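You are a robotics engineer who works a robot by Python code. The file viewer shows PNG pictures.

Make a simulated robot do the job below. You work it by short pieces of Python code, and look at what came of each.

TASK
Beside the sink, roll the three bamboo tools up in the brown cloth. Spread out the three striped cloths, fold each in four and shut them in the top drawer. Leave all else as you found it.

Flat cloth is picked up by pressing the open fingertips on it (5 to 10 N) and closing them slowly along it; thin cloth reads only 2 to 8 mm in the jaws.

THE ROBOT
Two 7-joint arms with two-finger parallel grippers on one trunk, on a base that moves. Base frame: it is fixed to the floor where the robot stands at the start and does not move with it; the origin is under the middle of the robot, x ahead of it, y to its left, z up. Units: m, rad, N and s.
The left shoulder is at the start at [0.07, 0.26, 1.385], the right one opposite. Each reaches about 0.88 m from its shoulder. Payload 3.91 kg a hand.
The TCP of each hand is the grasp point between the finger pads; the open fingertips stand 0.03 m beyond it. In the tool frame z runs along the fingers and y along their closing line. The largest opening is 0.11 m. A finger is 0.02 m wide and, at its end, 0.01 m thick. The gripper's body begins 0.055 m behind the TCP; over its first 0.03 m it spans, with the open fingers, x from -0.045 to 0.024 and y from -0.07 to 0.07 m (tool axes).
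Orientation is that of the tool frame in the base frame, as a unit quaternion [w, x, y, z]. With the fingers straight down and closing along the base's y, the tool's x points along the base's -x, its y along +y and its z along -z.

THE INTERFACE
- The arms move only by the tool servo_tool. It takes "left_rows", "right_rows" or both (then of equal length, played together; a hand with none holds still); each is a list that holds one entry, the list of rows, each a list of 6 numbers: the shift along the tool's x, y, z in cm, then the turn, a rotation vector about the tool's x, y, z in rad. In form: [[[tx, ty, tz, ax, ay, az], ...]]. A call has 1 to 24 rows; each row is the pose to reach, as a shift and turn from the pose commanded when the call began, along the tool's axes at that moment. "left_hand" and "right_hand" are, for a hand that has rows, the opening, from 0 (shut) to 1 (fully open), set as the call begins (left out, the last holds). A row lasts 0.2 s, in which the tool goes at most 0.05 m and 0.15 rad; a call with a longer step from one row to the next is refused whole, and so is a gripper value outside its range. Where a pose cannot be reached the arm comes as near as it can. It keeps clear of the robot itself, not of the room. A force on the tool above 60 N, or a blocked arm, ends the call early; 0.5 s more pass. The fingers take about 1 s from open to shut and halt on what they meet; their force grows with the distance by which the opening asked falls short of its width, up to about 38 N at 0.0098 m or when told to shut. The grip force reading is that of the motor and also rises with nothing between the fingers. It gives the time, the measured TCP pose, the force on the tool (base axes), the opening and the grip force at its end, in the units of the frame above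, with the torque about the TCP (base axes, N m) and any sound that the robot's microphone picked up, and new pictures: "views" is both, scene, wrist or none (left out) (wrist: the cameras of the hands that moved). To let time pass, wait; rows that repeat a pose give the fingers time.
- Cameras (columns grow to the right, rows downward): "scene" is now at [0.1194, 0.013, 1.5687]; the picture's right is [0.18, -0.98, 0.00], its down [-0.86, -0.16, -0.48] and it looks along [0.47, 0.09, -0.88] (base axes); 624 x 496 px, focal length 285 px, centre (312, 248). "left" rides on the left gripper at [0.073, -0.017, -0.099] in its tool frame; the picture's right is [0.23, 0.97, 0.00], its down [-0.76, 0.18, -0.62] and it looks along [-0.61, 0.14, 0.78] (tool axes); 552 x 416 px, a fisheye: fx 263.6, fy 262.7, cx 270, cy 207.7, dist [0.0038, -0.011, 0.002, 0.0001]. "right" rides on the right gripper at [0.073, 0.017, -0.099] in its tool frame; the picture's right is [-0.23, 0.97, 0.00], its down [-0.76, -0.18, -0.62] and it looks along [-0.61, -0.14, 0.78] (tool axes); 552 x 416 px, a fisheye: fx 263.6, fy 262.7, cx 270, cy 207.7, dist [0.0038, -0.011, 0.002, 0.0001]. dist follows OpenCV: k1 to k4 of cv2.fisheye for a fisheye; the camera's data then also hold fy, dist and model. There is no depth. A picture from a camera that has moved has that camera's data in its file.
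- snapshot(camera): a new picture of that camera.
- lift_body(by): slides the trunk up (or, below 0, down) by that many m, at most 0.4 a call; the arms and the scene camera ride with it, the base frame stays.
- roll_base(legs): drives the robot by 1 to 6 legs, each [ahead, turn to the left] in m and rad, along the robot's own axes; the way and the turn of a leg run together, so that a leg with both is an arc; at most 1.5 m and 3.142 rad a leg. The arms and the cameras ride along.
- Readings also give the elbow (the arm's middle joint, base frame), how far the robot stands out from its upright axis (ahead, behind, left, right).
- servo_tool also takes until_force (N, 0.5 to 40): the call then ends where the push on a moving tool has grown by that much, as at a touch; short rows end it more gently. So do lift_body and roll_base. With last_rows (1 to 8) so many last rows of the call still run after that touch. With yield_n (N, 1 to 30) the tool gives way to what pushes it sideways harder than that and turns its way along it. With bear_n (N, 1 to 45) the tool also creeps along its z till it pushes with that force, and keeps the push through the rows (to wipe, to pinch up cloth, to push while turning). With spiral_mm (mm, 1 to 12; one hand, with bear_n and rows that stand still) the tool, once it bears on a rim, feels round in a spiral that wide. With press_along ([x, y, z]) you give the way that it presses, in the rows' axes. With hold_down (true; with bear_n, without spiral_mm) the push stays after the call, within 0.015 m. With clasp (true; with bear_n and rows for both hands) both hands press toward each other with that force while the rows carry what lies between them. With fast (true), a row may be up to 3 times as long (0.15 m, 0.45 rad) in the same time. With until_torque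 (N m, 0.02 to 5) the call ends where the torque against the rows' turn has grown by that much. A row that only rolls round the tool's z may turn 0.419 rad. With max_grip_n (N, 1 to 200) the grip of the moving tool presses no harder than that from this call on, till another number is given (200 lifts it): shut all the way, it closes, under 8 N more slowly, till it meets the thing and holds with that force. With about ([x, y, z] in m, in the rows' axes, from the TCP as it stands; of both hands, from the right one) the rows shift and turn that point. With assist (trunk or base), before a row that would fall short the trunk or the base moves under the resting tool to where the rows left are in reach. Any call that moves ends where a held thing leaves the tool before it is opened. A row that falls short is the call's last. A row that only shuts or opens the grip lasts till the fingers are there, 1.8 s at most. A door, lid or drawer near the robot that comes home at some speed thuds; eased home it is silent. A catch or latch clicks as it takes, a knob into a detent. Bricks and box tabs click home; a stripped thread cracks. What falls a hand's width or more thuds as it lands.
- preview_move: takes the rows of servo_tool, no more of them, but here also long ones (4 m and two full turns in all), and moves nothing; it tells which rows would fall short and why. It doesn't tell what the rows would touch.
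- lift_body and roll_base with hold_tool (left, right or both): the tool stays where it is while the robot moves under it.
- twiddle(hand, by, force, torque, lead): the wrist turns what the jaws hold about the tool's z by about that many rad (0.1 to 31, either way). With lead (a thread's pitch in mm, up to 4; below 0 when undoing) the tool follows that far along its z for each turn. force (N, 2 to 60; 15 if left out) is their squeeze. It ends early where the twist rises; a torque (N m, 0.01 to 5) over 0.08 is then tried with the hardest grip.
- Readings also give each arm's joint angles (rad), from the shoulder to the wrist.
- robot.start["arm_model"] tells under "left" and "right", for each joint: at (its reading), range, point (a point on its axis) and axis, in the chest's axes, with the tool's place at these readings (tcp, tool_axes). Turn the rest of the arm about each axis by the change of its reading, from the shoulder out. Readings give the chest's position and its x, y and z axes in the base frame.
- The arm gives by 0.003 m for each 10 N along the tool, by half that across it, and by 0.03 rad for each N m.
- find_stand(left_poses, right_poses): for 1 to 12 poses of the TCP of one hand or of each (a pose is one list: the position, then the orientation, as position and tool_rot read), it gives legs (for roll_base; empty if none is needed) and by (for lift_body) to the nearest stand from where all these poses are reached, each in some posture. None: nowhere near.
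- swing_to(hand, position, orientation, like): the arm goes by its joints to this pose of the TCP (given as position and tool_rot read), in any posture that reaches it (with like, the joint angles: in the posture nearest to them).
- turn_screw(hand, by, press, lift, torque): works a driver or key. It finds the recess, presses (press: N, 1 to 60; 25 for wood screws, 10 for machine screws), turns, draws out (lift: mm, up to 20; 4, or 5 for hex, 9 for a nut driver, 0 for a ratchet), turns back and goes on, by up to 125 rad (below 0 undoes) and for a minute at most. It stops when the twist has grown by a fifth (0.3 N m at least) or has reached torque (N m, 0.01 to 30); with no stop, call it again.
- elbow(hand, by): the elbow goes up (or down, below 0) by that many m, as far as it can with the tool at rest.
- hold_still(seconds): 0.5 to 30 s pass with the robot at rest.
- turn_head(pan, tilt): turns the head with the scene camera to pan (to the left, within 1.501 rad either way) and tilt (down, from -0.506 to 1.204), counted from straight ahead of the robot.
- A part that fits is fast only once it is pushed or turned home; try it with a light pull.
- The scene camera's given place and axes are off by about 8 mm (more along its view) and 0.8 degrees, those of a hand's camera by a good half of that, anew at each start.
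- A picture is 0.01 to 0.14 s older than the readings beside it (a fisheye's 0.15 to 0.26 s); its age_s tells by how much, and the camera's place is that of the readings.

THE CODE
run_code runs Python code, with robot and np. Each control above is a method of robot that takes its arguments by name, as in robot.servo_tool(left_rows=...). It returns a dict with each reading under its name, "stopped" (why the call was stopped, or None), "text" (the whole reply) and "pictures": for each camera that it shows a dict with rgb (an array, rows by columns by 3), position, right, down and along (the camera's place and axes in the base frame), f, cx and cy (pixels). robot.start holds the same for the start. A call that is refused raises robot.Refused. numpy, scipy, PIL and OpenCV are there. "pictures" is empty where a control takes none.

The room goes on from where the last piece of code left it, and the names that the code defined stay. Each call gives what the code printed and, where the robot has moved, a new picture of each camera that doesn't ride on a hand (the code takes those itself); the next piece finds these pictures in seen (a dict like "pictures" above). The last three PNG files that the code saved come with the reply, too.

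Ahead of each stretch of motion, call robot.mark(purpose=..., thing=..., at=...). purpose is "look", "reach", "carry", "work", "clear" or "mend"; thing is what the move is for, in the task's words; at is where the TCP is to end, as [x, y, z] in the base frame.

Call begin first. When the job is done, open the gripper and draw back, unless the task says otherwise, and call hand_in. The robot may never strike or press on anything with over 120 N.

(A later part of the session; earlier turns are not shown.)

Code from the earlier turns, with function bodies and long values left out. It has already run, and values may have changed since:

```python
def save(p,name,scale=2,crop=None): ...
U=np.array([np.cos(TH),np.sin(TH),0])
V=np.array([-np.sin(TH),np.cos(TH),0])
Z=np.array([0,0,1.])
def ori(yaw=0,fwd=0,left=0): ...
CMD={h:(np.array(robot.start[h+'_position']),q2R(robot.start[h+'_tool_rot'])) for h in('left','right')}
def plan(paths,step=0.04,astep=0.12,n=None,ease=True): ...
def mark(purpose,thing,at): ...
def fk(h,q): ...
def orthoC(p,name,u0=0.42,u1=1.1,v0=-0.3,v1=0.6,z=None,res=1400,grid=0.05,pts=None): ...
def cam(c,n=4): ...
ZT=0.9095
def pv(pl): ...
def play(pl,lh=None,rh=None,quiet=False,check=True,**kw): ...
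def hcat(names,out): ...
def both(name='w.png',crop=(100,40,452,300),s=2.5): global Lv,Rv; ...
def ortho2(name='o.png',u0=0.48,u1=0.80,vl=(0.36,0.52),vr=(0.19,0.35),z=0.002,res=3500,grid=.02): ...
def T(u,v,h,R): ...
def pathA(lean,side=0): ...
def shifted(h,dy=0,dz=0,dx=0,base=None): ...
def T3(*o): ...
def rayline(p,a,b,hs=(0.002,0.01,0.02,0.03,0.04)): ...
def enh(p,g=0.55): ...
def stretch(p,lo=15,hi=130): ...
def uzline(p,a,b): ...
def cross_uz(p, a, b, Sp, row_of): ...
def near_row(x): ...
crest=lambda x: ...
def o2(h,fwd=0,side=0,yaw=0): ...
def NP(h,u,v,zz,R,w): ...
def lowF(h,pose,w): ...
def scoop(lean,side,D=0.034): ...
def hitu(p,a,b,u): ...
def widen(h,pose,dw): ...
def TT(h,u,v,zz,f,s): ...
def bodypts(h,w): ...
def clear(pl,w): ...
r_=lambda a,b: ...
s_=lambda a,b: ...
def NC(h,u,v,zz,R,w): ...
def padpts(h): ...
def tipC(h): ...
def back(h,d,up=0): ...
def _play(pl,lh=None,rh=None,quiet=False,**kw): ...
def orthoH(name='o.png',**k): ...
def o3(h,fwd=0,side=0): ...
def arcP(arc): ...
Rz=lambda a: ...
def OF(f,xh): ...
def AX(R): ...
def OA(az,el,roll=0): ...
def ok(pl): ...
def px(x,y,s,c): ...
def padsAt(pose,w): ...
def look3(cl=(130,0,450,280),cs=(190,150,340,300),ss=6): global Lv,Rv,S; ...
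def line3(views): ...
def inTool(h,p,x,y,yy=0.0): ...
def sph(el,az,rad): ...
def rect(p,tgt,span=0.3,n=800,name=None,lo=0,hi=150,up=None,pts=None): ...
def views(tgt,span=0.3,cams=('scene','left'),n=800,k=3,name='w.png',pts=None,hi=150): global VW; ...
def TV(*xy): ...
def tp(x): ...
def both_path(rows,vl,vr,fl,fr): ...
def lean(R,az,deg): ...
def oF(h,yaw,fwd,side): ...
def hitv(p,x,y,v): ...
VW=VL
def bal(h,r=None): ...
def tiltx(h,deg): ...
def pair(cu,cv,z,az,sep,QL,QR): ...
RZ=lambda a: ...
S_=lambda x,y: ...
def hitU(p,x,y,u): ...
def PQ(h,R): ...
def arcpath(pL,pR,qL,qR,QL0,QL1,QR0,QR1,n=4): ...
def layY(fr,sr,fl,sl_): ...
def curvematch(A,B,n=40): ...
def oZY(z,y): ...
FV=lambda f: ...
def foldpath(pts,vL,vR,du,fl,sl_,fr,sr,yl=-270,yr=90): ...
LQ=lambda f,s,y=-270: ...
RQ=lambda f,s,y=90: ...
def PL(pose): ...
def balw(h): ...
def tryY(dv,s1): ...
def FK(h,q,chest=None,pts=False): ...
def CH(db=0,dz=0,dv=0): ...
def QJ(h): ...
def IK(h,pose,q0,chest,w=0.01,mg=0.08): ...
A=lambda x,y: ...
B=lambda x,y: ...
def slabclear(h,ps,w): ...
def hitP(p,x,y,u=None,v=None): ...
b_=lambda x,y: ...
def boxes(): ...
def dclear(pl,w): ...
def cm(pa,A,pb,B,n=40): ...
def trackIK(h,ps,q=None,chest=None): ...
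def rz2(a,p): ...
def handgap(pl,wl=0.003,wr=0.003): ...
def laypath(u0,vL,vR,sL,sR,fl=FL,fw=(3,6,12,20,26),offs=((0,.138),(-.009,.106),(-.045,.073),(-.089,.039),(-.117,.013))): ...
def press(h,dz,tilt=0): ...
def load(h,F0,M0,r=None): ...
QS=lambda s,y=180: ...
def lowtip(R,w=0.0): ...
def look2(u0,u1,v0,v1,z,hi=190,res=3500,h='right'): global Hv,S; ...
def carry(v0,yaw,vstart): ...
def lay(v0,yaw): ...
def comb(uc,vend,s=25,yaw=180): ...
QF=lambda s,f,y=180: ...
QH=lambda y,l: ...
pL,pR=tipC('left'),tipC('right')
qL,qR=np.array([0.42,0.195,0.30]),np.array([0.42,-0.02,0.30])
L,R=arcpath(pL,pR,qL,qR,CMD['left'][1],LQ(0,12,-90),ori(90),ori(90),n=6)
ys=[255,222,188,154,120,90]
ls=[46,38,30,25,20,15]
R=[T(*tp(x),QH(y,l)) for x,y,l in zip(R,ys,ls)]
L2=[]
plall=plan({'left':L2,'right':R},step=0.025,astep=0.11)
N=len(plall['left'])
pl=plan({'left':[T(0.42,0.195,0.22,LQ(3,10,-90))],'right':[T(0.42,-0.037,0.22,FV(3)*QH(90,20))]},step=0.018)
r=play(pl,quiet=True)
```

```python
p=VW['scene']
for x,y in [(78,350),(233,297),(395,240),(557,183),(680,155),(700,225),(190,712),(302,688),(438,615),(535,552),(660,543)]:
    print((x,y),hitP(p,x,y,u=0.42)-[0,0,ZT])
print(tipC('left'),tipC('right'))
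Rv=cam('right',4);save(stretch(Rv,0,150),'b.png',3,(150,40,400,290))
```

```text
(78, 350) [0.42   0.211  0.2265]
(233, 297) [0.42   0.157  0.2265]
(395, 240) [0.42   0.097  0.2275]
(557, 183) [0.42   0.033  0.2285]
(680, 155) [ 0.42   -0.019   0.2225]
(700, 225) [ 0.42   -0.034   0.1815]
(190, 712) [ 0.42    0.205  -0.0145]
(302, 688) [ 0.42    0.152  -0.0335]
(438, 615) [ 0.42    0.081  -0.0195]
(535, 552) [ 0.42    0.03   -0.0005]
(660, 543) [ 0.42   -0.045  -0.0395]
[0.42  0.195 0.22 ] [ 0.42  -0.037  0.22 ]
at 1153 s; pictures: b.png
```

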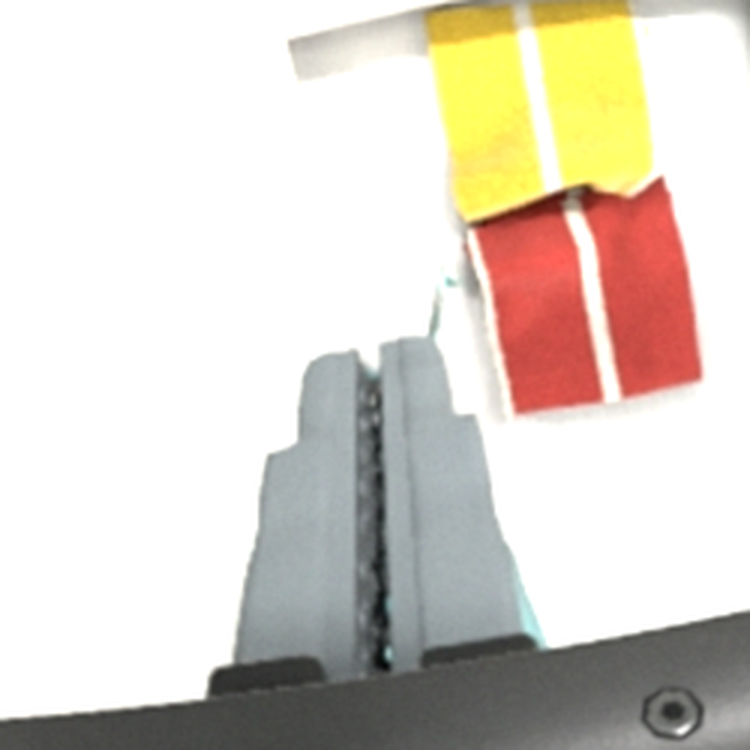

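```python
import inspect
S=cam('scene',4)
save(S,'s.png',2,(0,0,624,496))
both('w.png',(0,0,552,416),1.5)
print(tipC('left'),tipC('right'))
import linecache
ks=[k for k in linecache.cache if k.startswith('code')]
ks=sorted(ks,key=lambda k:int(k[4:]) if k[4:].isdigit() else -1)
print(ks[-8:])
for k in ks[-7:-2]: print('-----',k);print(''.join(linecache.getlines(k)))
```

```text
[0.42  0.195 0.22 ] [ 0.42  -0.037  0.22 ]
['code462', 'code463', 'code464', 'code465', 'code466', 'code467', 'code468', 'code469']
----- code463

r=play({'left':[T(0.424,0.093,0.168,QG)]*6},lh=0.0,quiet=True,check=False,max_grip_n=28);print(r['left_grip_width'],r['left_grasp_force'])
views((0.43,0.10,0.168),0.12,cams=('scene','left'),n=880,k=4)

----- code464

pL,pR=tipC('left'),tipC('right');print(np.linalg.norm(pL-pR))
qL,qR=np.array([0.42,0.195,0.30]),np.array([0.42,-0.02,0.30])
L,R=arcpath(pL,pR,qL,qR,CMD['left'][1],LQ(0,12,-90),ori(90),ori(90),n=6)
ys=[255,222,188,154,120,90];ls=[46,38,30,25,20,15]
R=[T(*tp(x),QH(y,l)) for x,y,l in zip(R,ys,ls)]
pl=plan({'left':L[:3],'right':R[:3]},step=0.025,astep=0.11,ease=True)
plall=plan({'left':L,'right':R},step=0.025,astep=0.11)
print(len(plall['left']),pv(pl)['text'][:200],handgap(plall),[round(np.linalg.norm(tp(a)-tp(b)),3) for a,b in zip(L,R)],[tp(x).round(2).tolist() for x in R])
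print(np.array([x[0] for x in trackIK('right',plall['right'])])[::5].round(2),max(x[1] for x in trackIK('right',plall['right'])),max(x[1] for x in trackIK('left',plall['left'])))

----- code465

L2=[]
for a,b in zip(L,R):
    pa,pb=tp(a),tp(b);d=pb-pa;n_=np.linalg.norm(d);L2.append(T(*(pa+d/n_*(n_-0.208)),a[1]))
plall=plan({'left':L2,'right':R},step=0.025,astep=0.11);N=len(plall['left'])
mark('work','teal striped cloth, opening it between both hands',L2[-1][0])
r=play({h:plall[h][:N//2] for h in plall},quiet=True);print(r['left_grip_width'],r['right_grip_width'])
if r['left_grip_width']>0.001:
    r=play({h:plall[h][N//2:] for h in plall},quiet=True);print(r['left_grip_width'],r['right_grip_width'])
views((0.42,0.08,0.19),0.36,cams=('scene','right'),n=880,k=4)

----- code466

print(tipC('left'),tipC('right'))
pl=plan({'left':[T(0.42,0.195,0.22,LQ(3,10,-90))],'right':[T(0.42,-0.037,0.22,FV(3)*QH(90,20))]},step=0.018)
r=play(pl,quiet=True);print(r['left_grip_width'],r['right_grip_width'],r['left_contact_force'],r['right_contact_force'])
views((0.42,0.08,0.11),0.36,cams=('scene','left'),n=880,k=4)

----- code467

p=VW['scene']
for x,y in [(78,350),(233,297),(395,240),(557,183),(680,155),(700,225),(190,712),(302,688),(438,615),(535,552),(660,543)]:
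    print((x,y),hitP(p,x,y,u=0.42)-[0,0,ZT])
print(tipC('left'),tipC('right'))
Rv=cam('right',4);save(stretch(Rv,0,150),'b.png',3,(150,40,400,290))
at 1153 s; pictures: s.png, w.png
```

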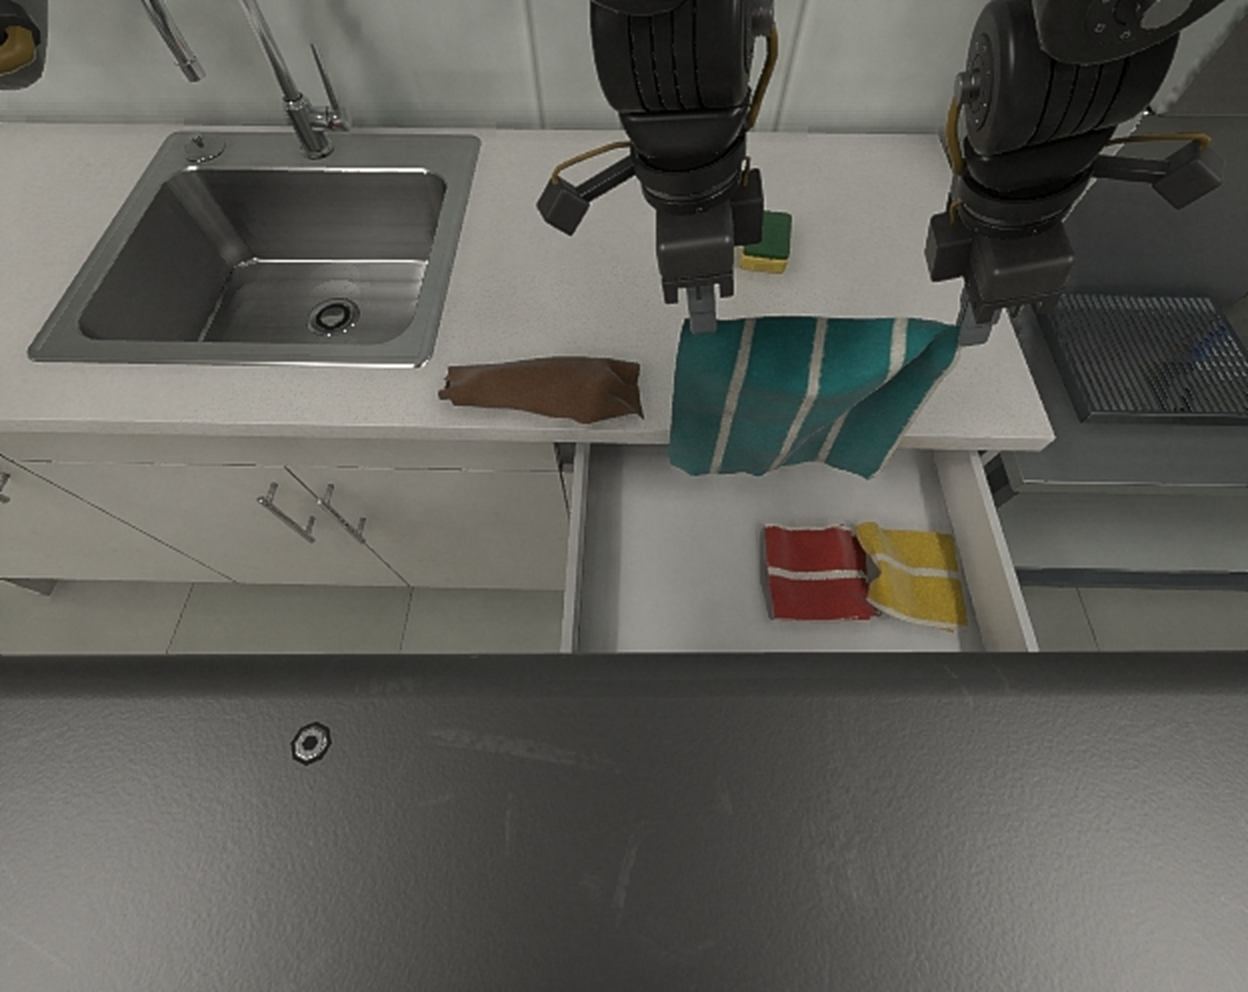

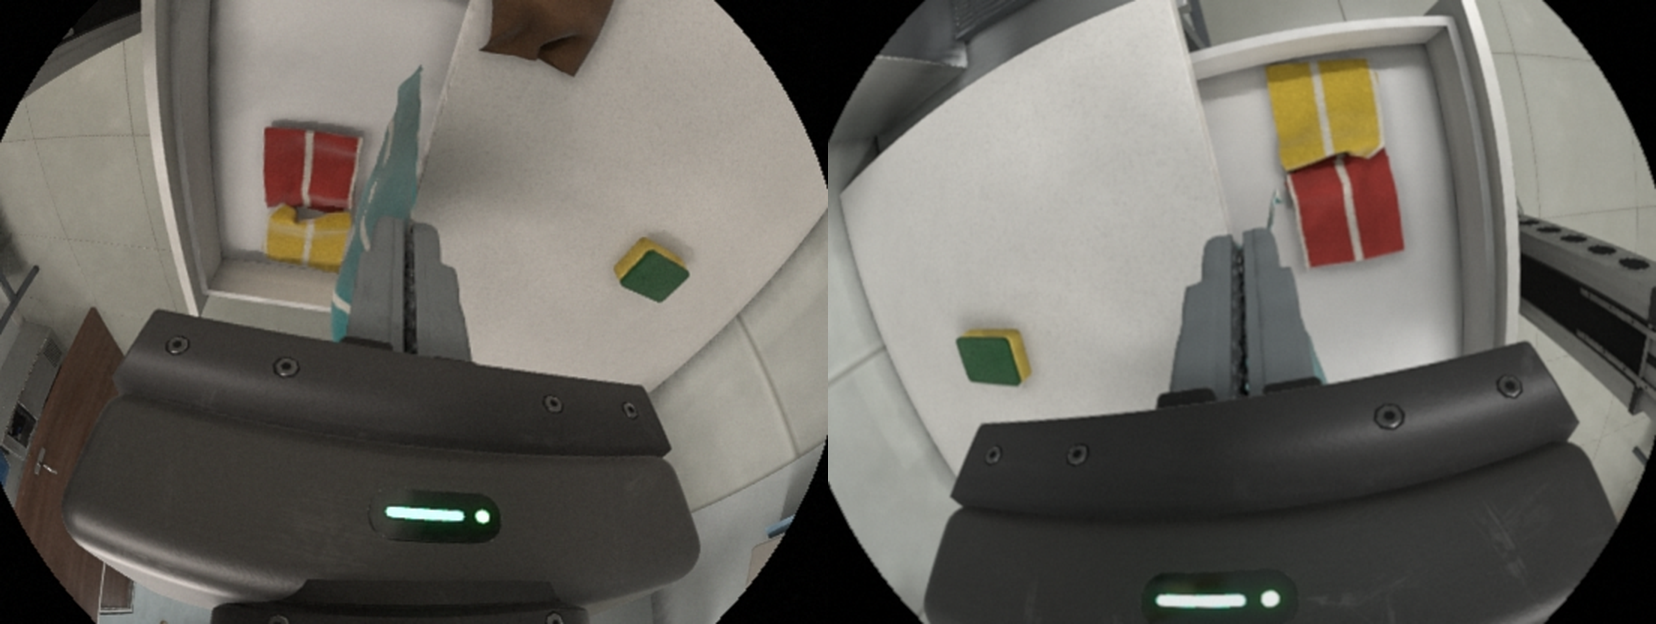

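```python
S=cam('scene',8)
save(stretch(S,0,150),'s.png',8,(400,130,520,250))
Lv=cam('left',6);save(stretch(Lv,0,190),'l.png',4,(190,30,330,240))
Rv=cam('right',6);save(stretch(Rv,0,190),'r.png',4,(220,90,360,300));hcat(['l.png','r.png'],'w.png')
import os
print(CMD['right'][1].as_matrix().T@np.c_[U,V,Z])
```

```text
[[-0.01789995 -0.93969262  0.34155142]
 [-0.99862953  0.         -0.05233596]
 [ 0.04917971 -0.34202014 -0.9384048 ]]
at 1153 s; pictures: s.png, w.png
```

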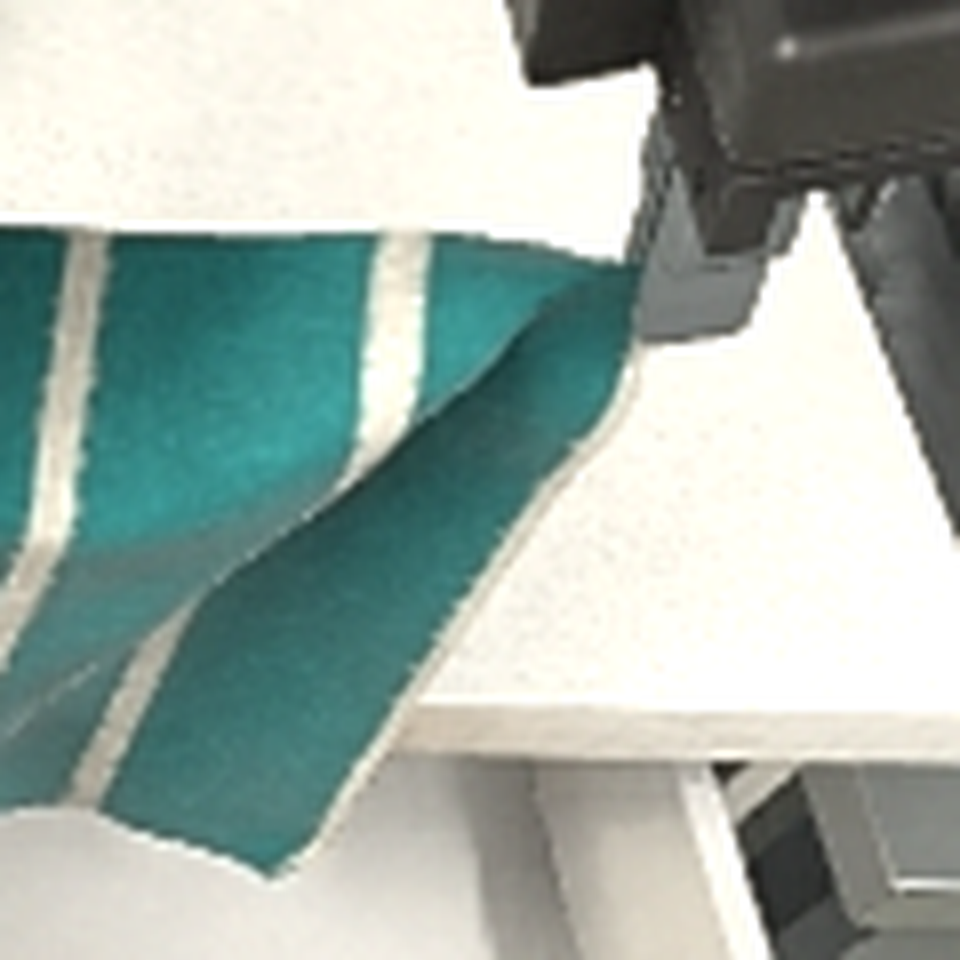

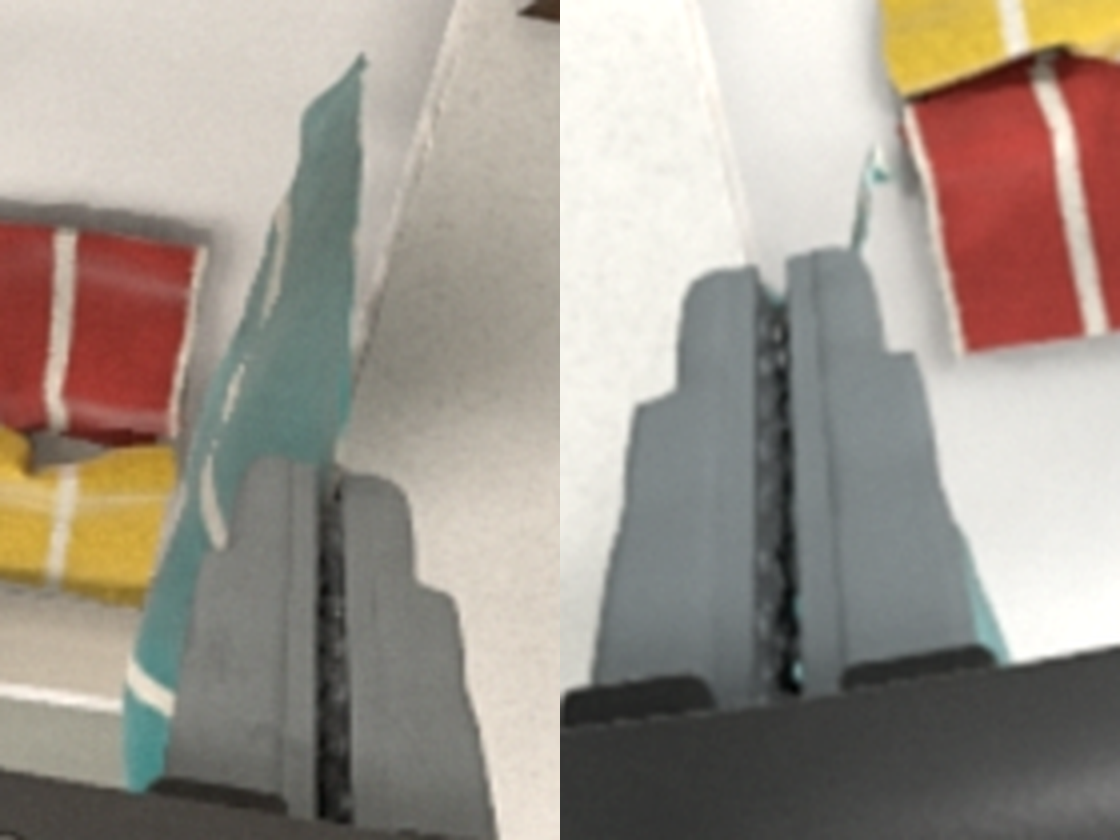

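```python
def RO(f,l): return FV(f)*QH(90,l)
out=[(0.435,0.165,4,3),(0.47,0.125,6,3),(0.53,0.115,12,4),(0.60,0.122,22,8),(0.648,0.140,30,12)]
L=[T(u,0.195,h,LQ(fl,s,-90)) for (u,h,fl,fr),s in zip(out,[10,11,12,13,14])]
R=[T(u,-0.038,h,RO(fr,l)) for (u,h,fl,fr),l in zip(out,[23,26,28,28,28])]
pl=plan({'left':L,'right':R},step=0.02,astep=0.1)
print(len(pl['left']),pv(pl)['text'][:600],handgap(pl),clear(pl,0.003))
for h in pl:
    tk=trackIK(h,pl[h]);print(h,np.array([x[0] for x in tk])[[0,-1]].round(2),max(x[1] for x in tk))
```

```text
16 every row is in reach 0.056 {'left': (0.1118, 0.1673), 'right': (0.1104, 0.1633)}
left [[ 1.95 -0.02 -1.74  1.71 -1.17  0.26  1.77]
 [ 1.77 -0.09 -2.04  1.19 -0.8  -0.07  1.27]] 4.534409921128251e-07
right [[ 2.24  0.39 -2.27  2.14 -1.28  0.28  1.56]
 [ 1.87  0.06 -2.49  1.08 -1.23  0.24  1.04]] 9.572469907496732e-07
at 1153 s; pictures: scene
```

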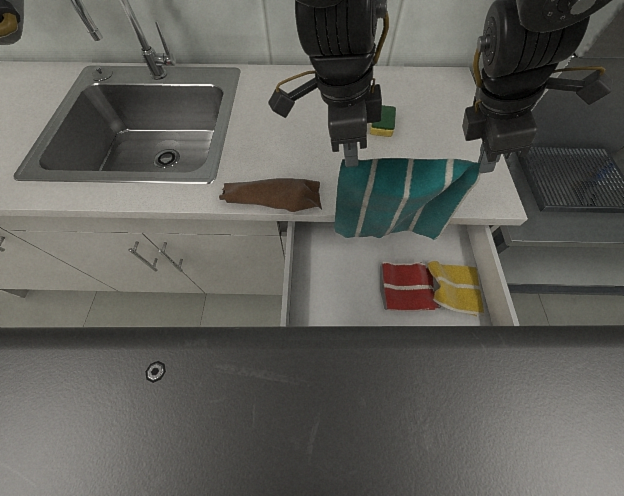

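```python
out=[(0.435,0.165,3,2),(0.47,0.125,3,2),(0.53,0.115,6,2),(0.60,0.122,13,5),(0.648,0.140,20,9)]
L=[T(u,0.195,h,LQ(fl,s,-90)) for (u,h,fl,fr),s in zip(out,[10,11,12,13,14])]
R=[T(u,-0.038,h,RO(fr,l)) for (u,h,fl,fr),l in zip(out,[23,26,27,27,27])]
pl=plan({'left':L,'right':R},step=0.018,astep=0.1)
print(len(pl['left']),pv(pl)['text'][:600],handgap(pl))
mark('work','teal striped cloth, laying its lower half on the counter',L[-1][0])
r=play(pl,quiet=True);print(r['left_grip_width'],r['right_grip_width'],r['stopped'])
S=cam('scene',6);orthoC(stretch(S,0,190),'o2.png',0.42,0.74,-0.10,0.28,z=ZT,res=2400,grid=0.02)
both('w.png',(60,0,492,330),2)
```

```text
18 every row is in reach 0.058
0.0019 0.0027 None
at 1158 s; pictures: scene, o2.png, w.png
```

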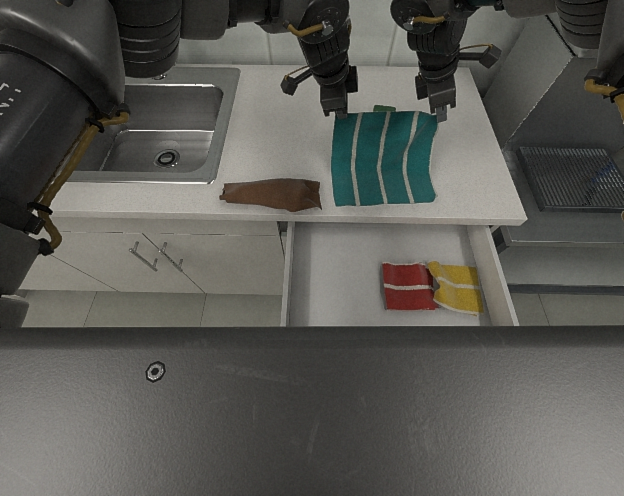

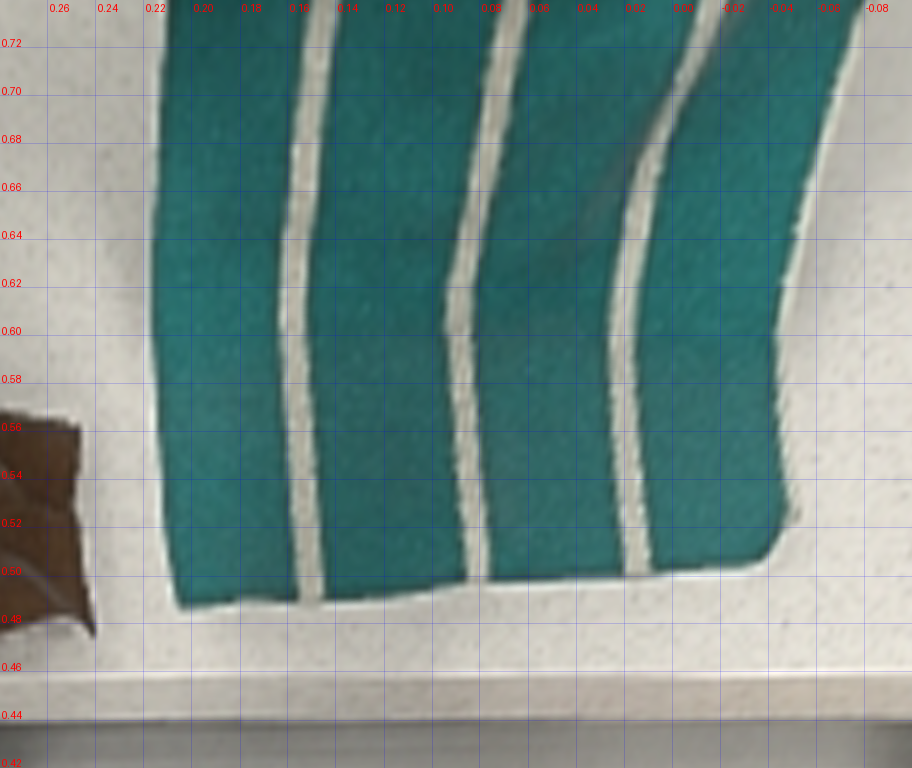

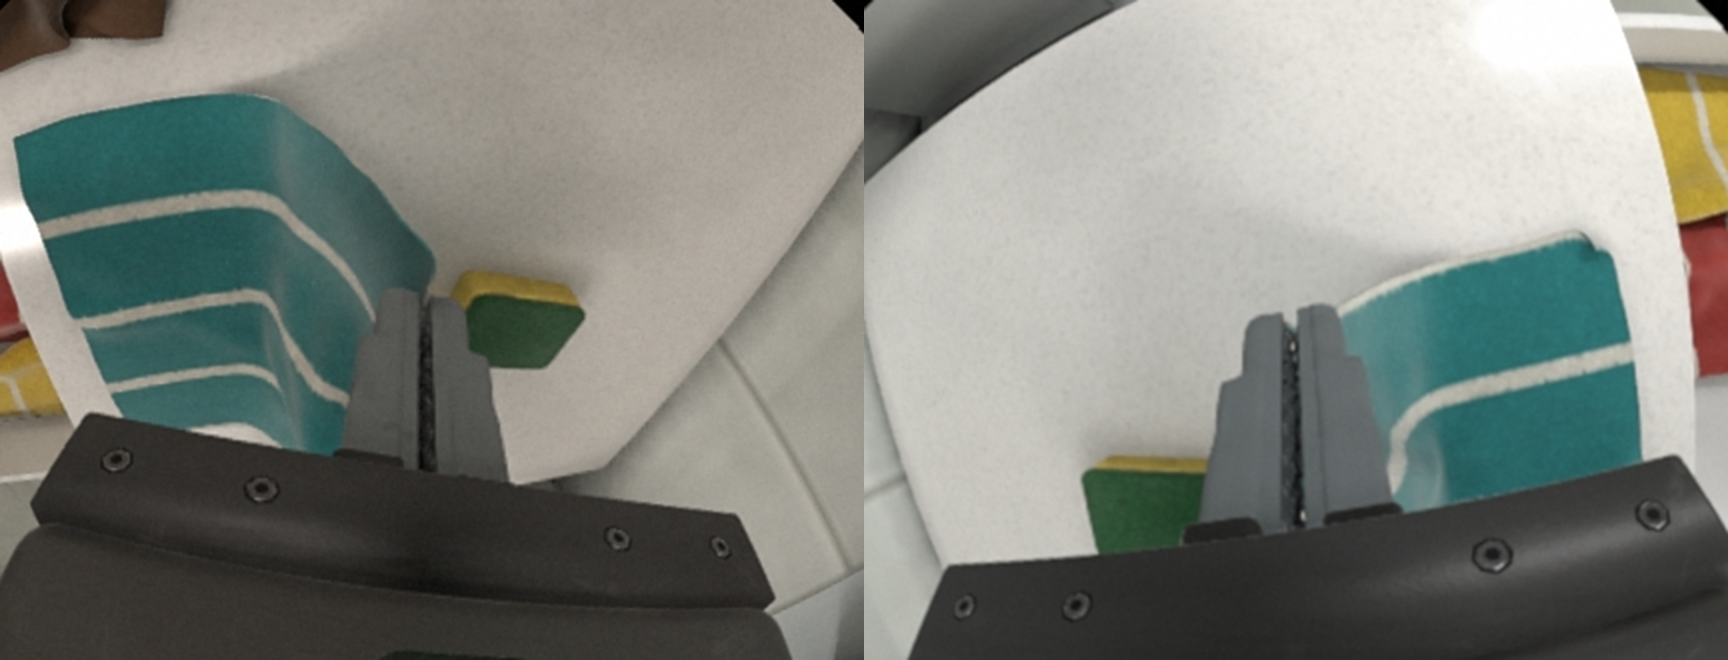

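```python
views((0.515,-0.04,0.003),0.07,cams=('scene','right'),n=800,k=8,hi=190)
Rv=cam('right',6);orthoC(stretch(Rv,0,200),'o1.png',0.46,0.66,-0.08,0.10,z=ZT+.002,res=4000,grid=0.02)
Lv=cam('left',6);orthoC(stretch(Lv,0,200),'o2.png',0.46,0.66,0.04,0.24,z=ZT+.002,res=4000,grid=0.02);hcat(['o2.png','o1.png'],'o.png')
```

```text
at 1158 s; pictures: w.png, o.png
```

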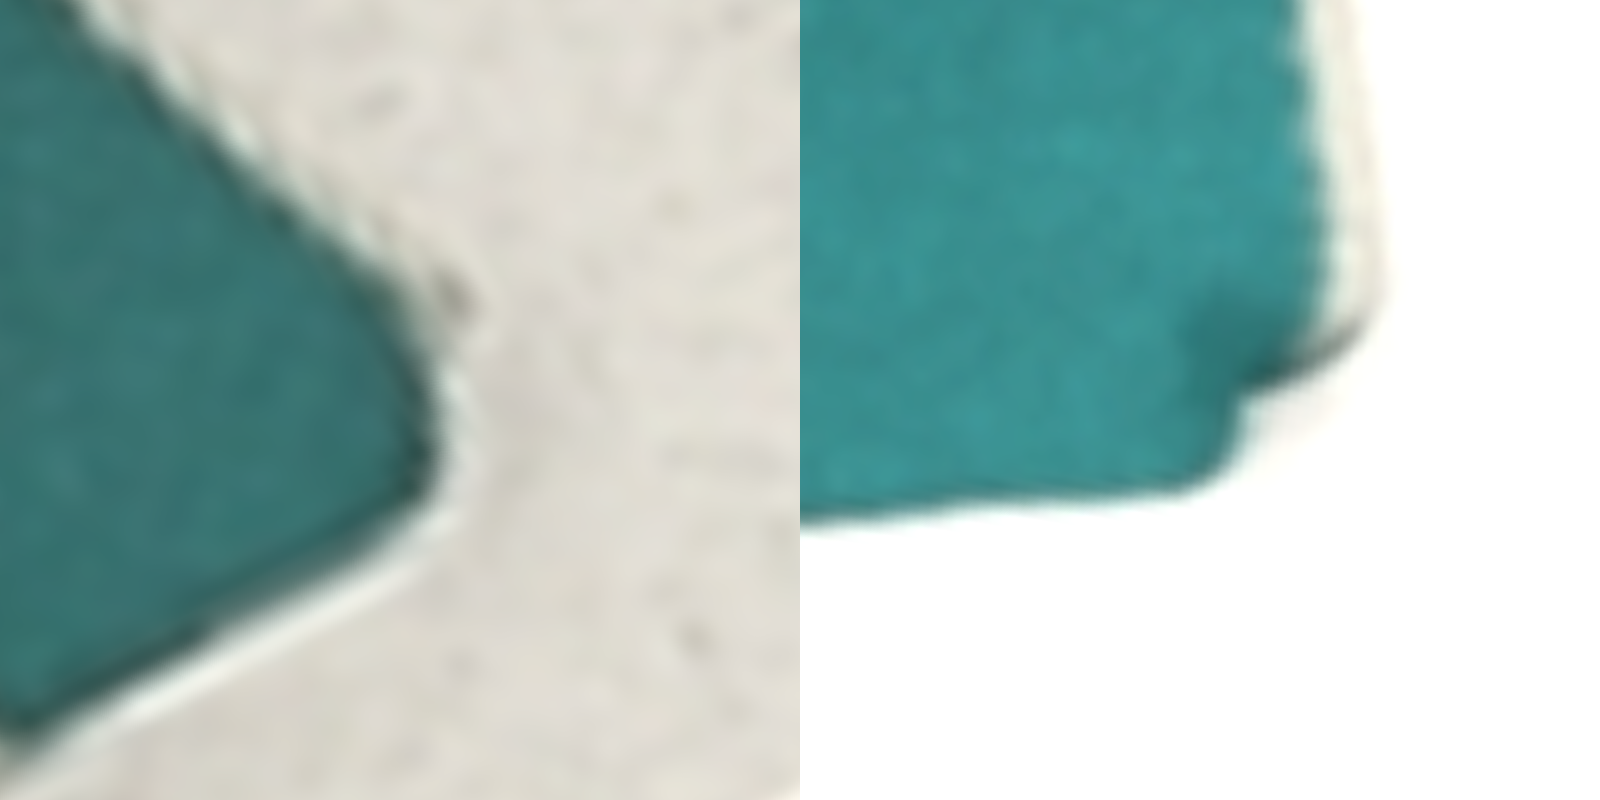

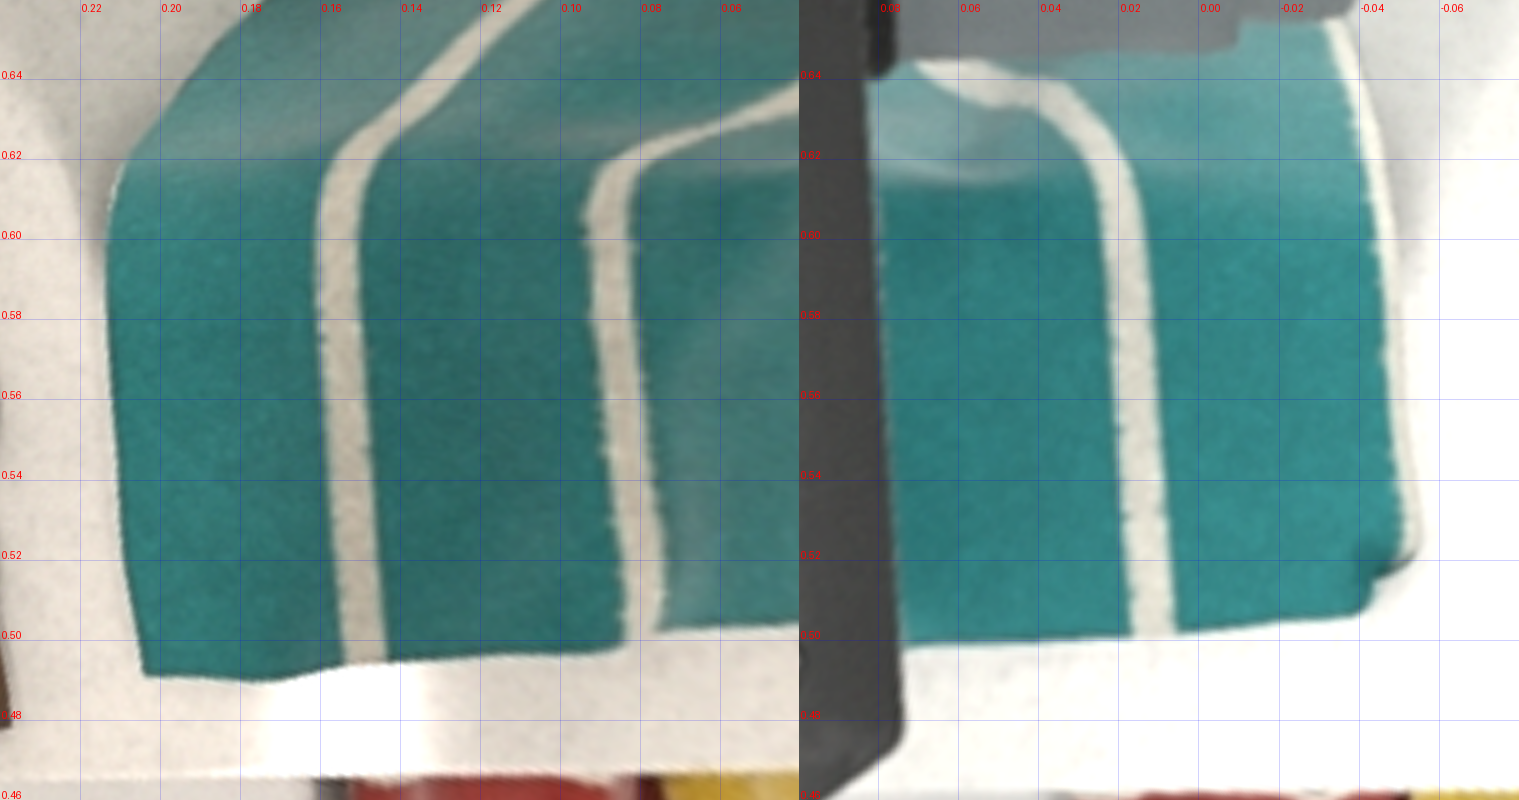

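```python
bk=[(0.618,0.120,0.196,-0.038,20,12,26),(0.572,0.086,0.194,-0.042,22,17,24),(0.532,0.052,0.192,-0.045,25,23,21),(0.506,0.026,0.190,-0.048,28,28,18),(0.498,0.016,0.189,-0.049,30,30,16)]
du=[0.009,0.014,0.017,0.018,0.018]
L=[T(u,vl,h,LQ(fl,s,-90)) for (u,h,vl,vr,fl,fr,l),s in zip(bk,[13,12,11,10,10])]
R=[T(u+d,vr,h,RZ(y)*RO(fr,l)) for (u,h,vl,vr,fl,fr,l),d,y in zip(bk,du,[1,2,3,4,4])]
pl=plan({'left':L,'right':R},step=0.016,astep=0.1)
print(len(pl['left']),pv(pl)['text'][:300],handgap(pl),clear(pl,0.003))
mark('work','teal striped cloth, first fold',L[-1][0])
r=play(pl,quiet=True);print(r['left_grip_width'],r['right_grip_width'],r['stopped'],r['left_contact_force'],r['right_contact_force'])
S=cam('scene',6);orthoC(stretch(S,0,190),'o2.png',0.44,0.70,-0.10,0.28,z=ZT,res=2600,grid=0.02)
both('w.png',(60,0,492,330),2)
```

```text
14 every row is in reach 0.067 {'left': (0.0101, 0.0738), 'right': (0.0092, 0.0585)}
0.0019 0.0027 None [0.7, 0.4, 0.3] [1.0, 1.9, 0.3]
at 1161 s; pictures: scene, o2.png, w.png
```

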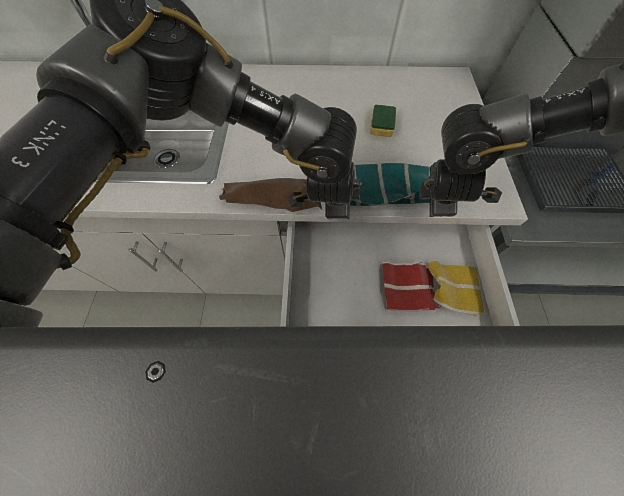

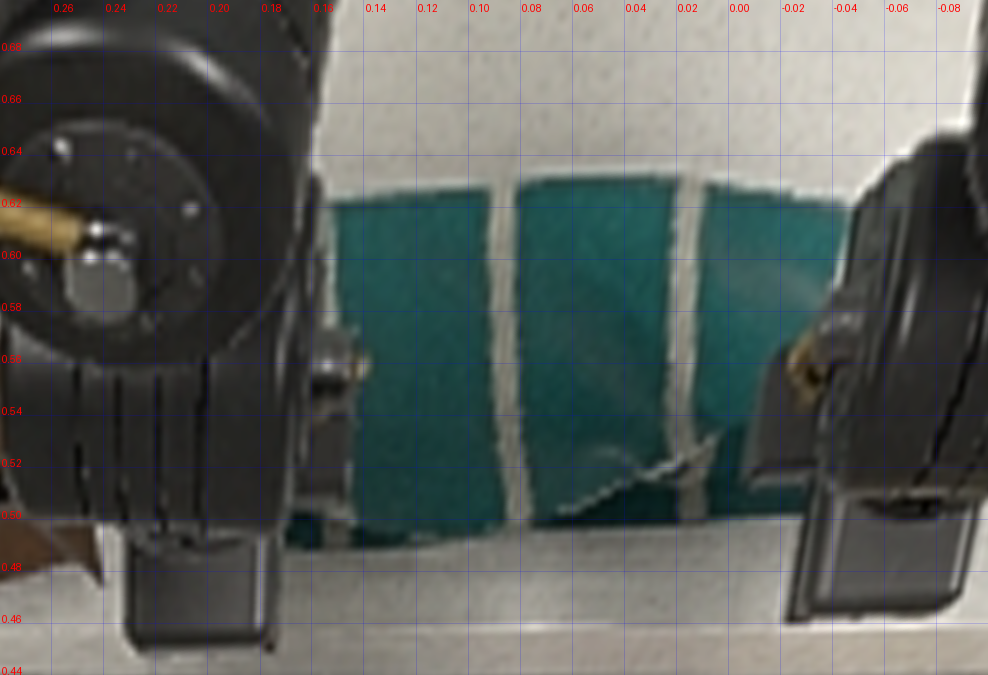

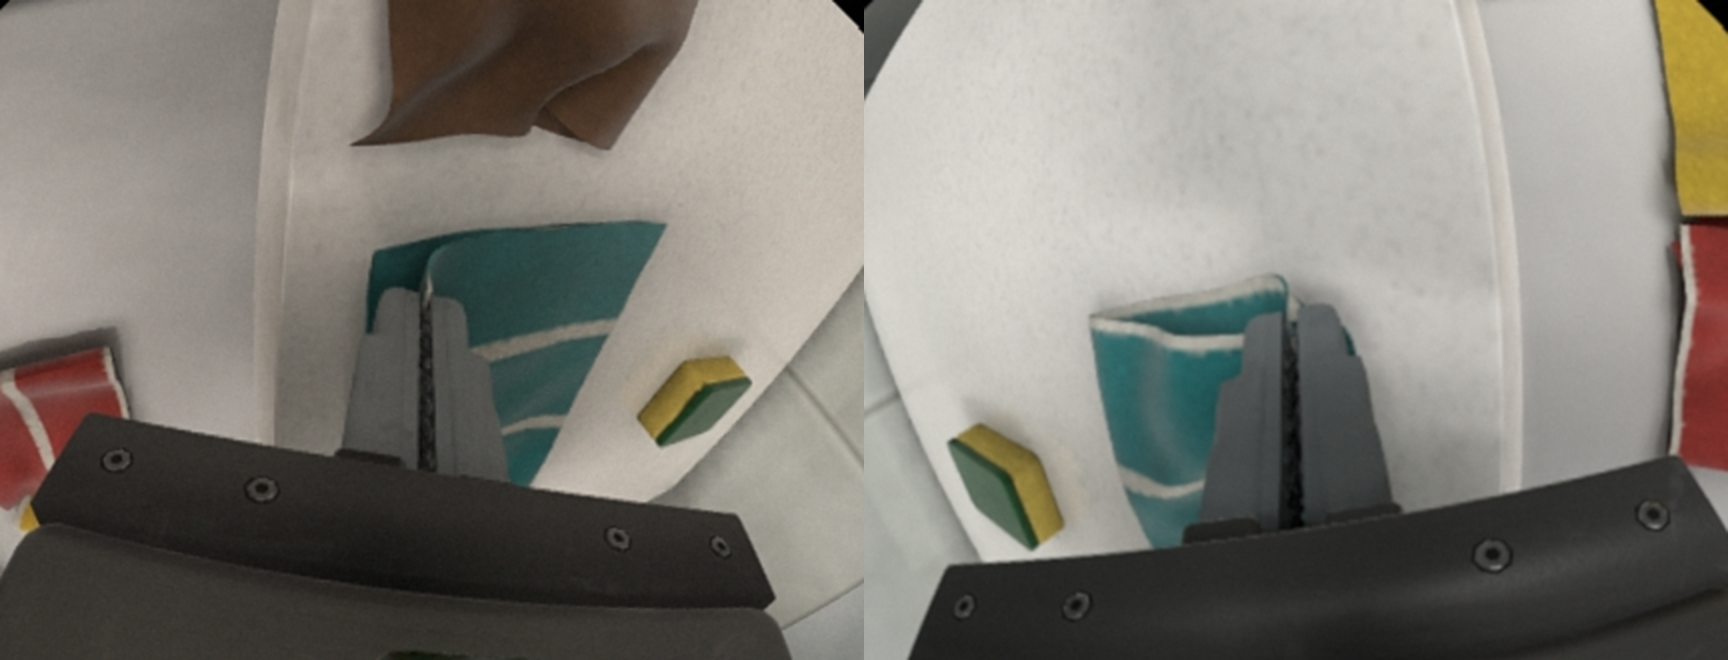

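```python
Rv=cam('right',6);orthoC(stretch(Rv,0,200),'o1.png',0.46,0.66,-0.09,0.09,z=ZT+.002,res=4000,grid=0.02)
Lv=cam('left',6);orthoC(stretch(Lv,0,200),'o2.png',0.46,0.66,0.06,0.26,z=ZT+.002,res=4000,grid=0.02);hcat(['o2.png','o1.png'],'o.png')
views((0.53,0.01,0.01),0.14,cams=('scene','right'),n=800,k=8,hi=150)
```

```text
at 1161 s; pictures: o.png, w.png
```

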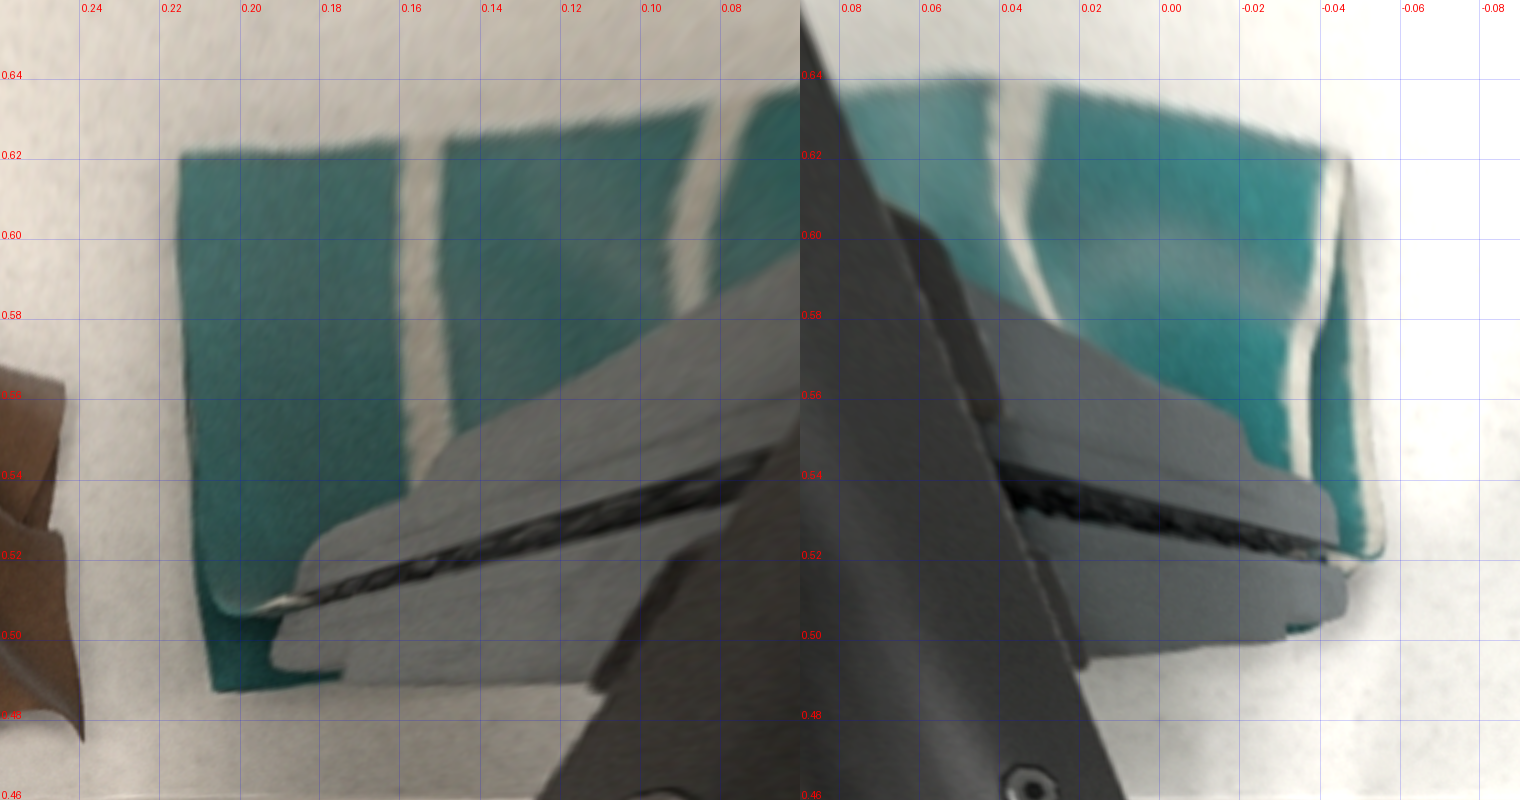

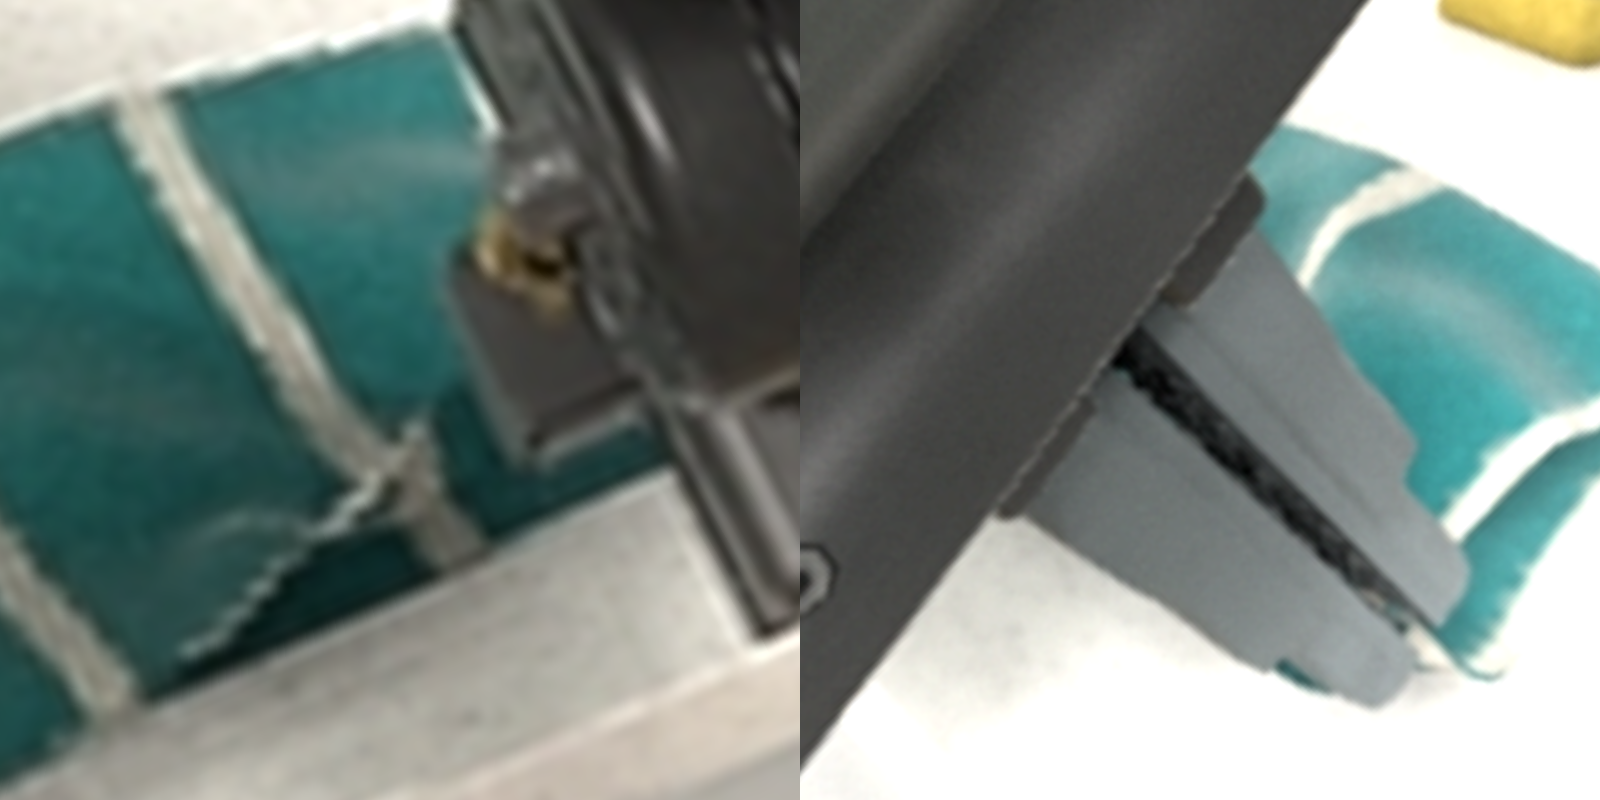

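```python
pl=plan({'left':[T(0.496,0.189,0.016,LQ(30,10,-90))],'right':[T(0.505,-0.052,0.017,RZ(4)*RO(32,12))]},n=2)
r=play(pl,quiet=True);print(r['left_grip_width'],r['right_grip_width'],r['left_contact_force'],r['right_contact_force'])
Rv=cam('right',6);orthoC(stretch(Rv,0,200),'o1.png',0.46,0.66,-0.09,0.09,z=ZT+.002,res=4000,grid=0.02)
S=cam('scene',6);orthoC(stretch(S,0,150),'o2.png',0.46,0.66,-0.07,0.18,z=ZT+.002,res=4000,grid=0.02);hcat(['o2.png','o1.png'],'o.png')
```

```text
0.0019 0.0027 [0.7, 0.0, 0.3] [1.2, 2.7, 0.2]
at 1162 s; pictures: scene, o.png
```

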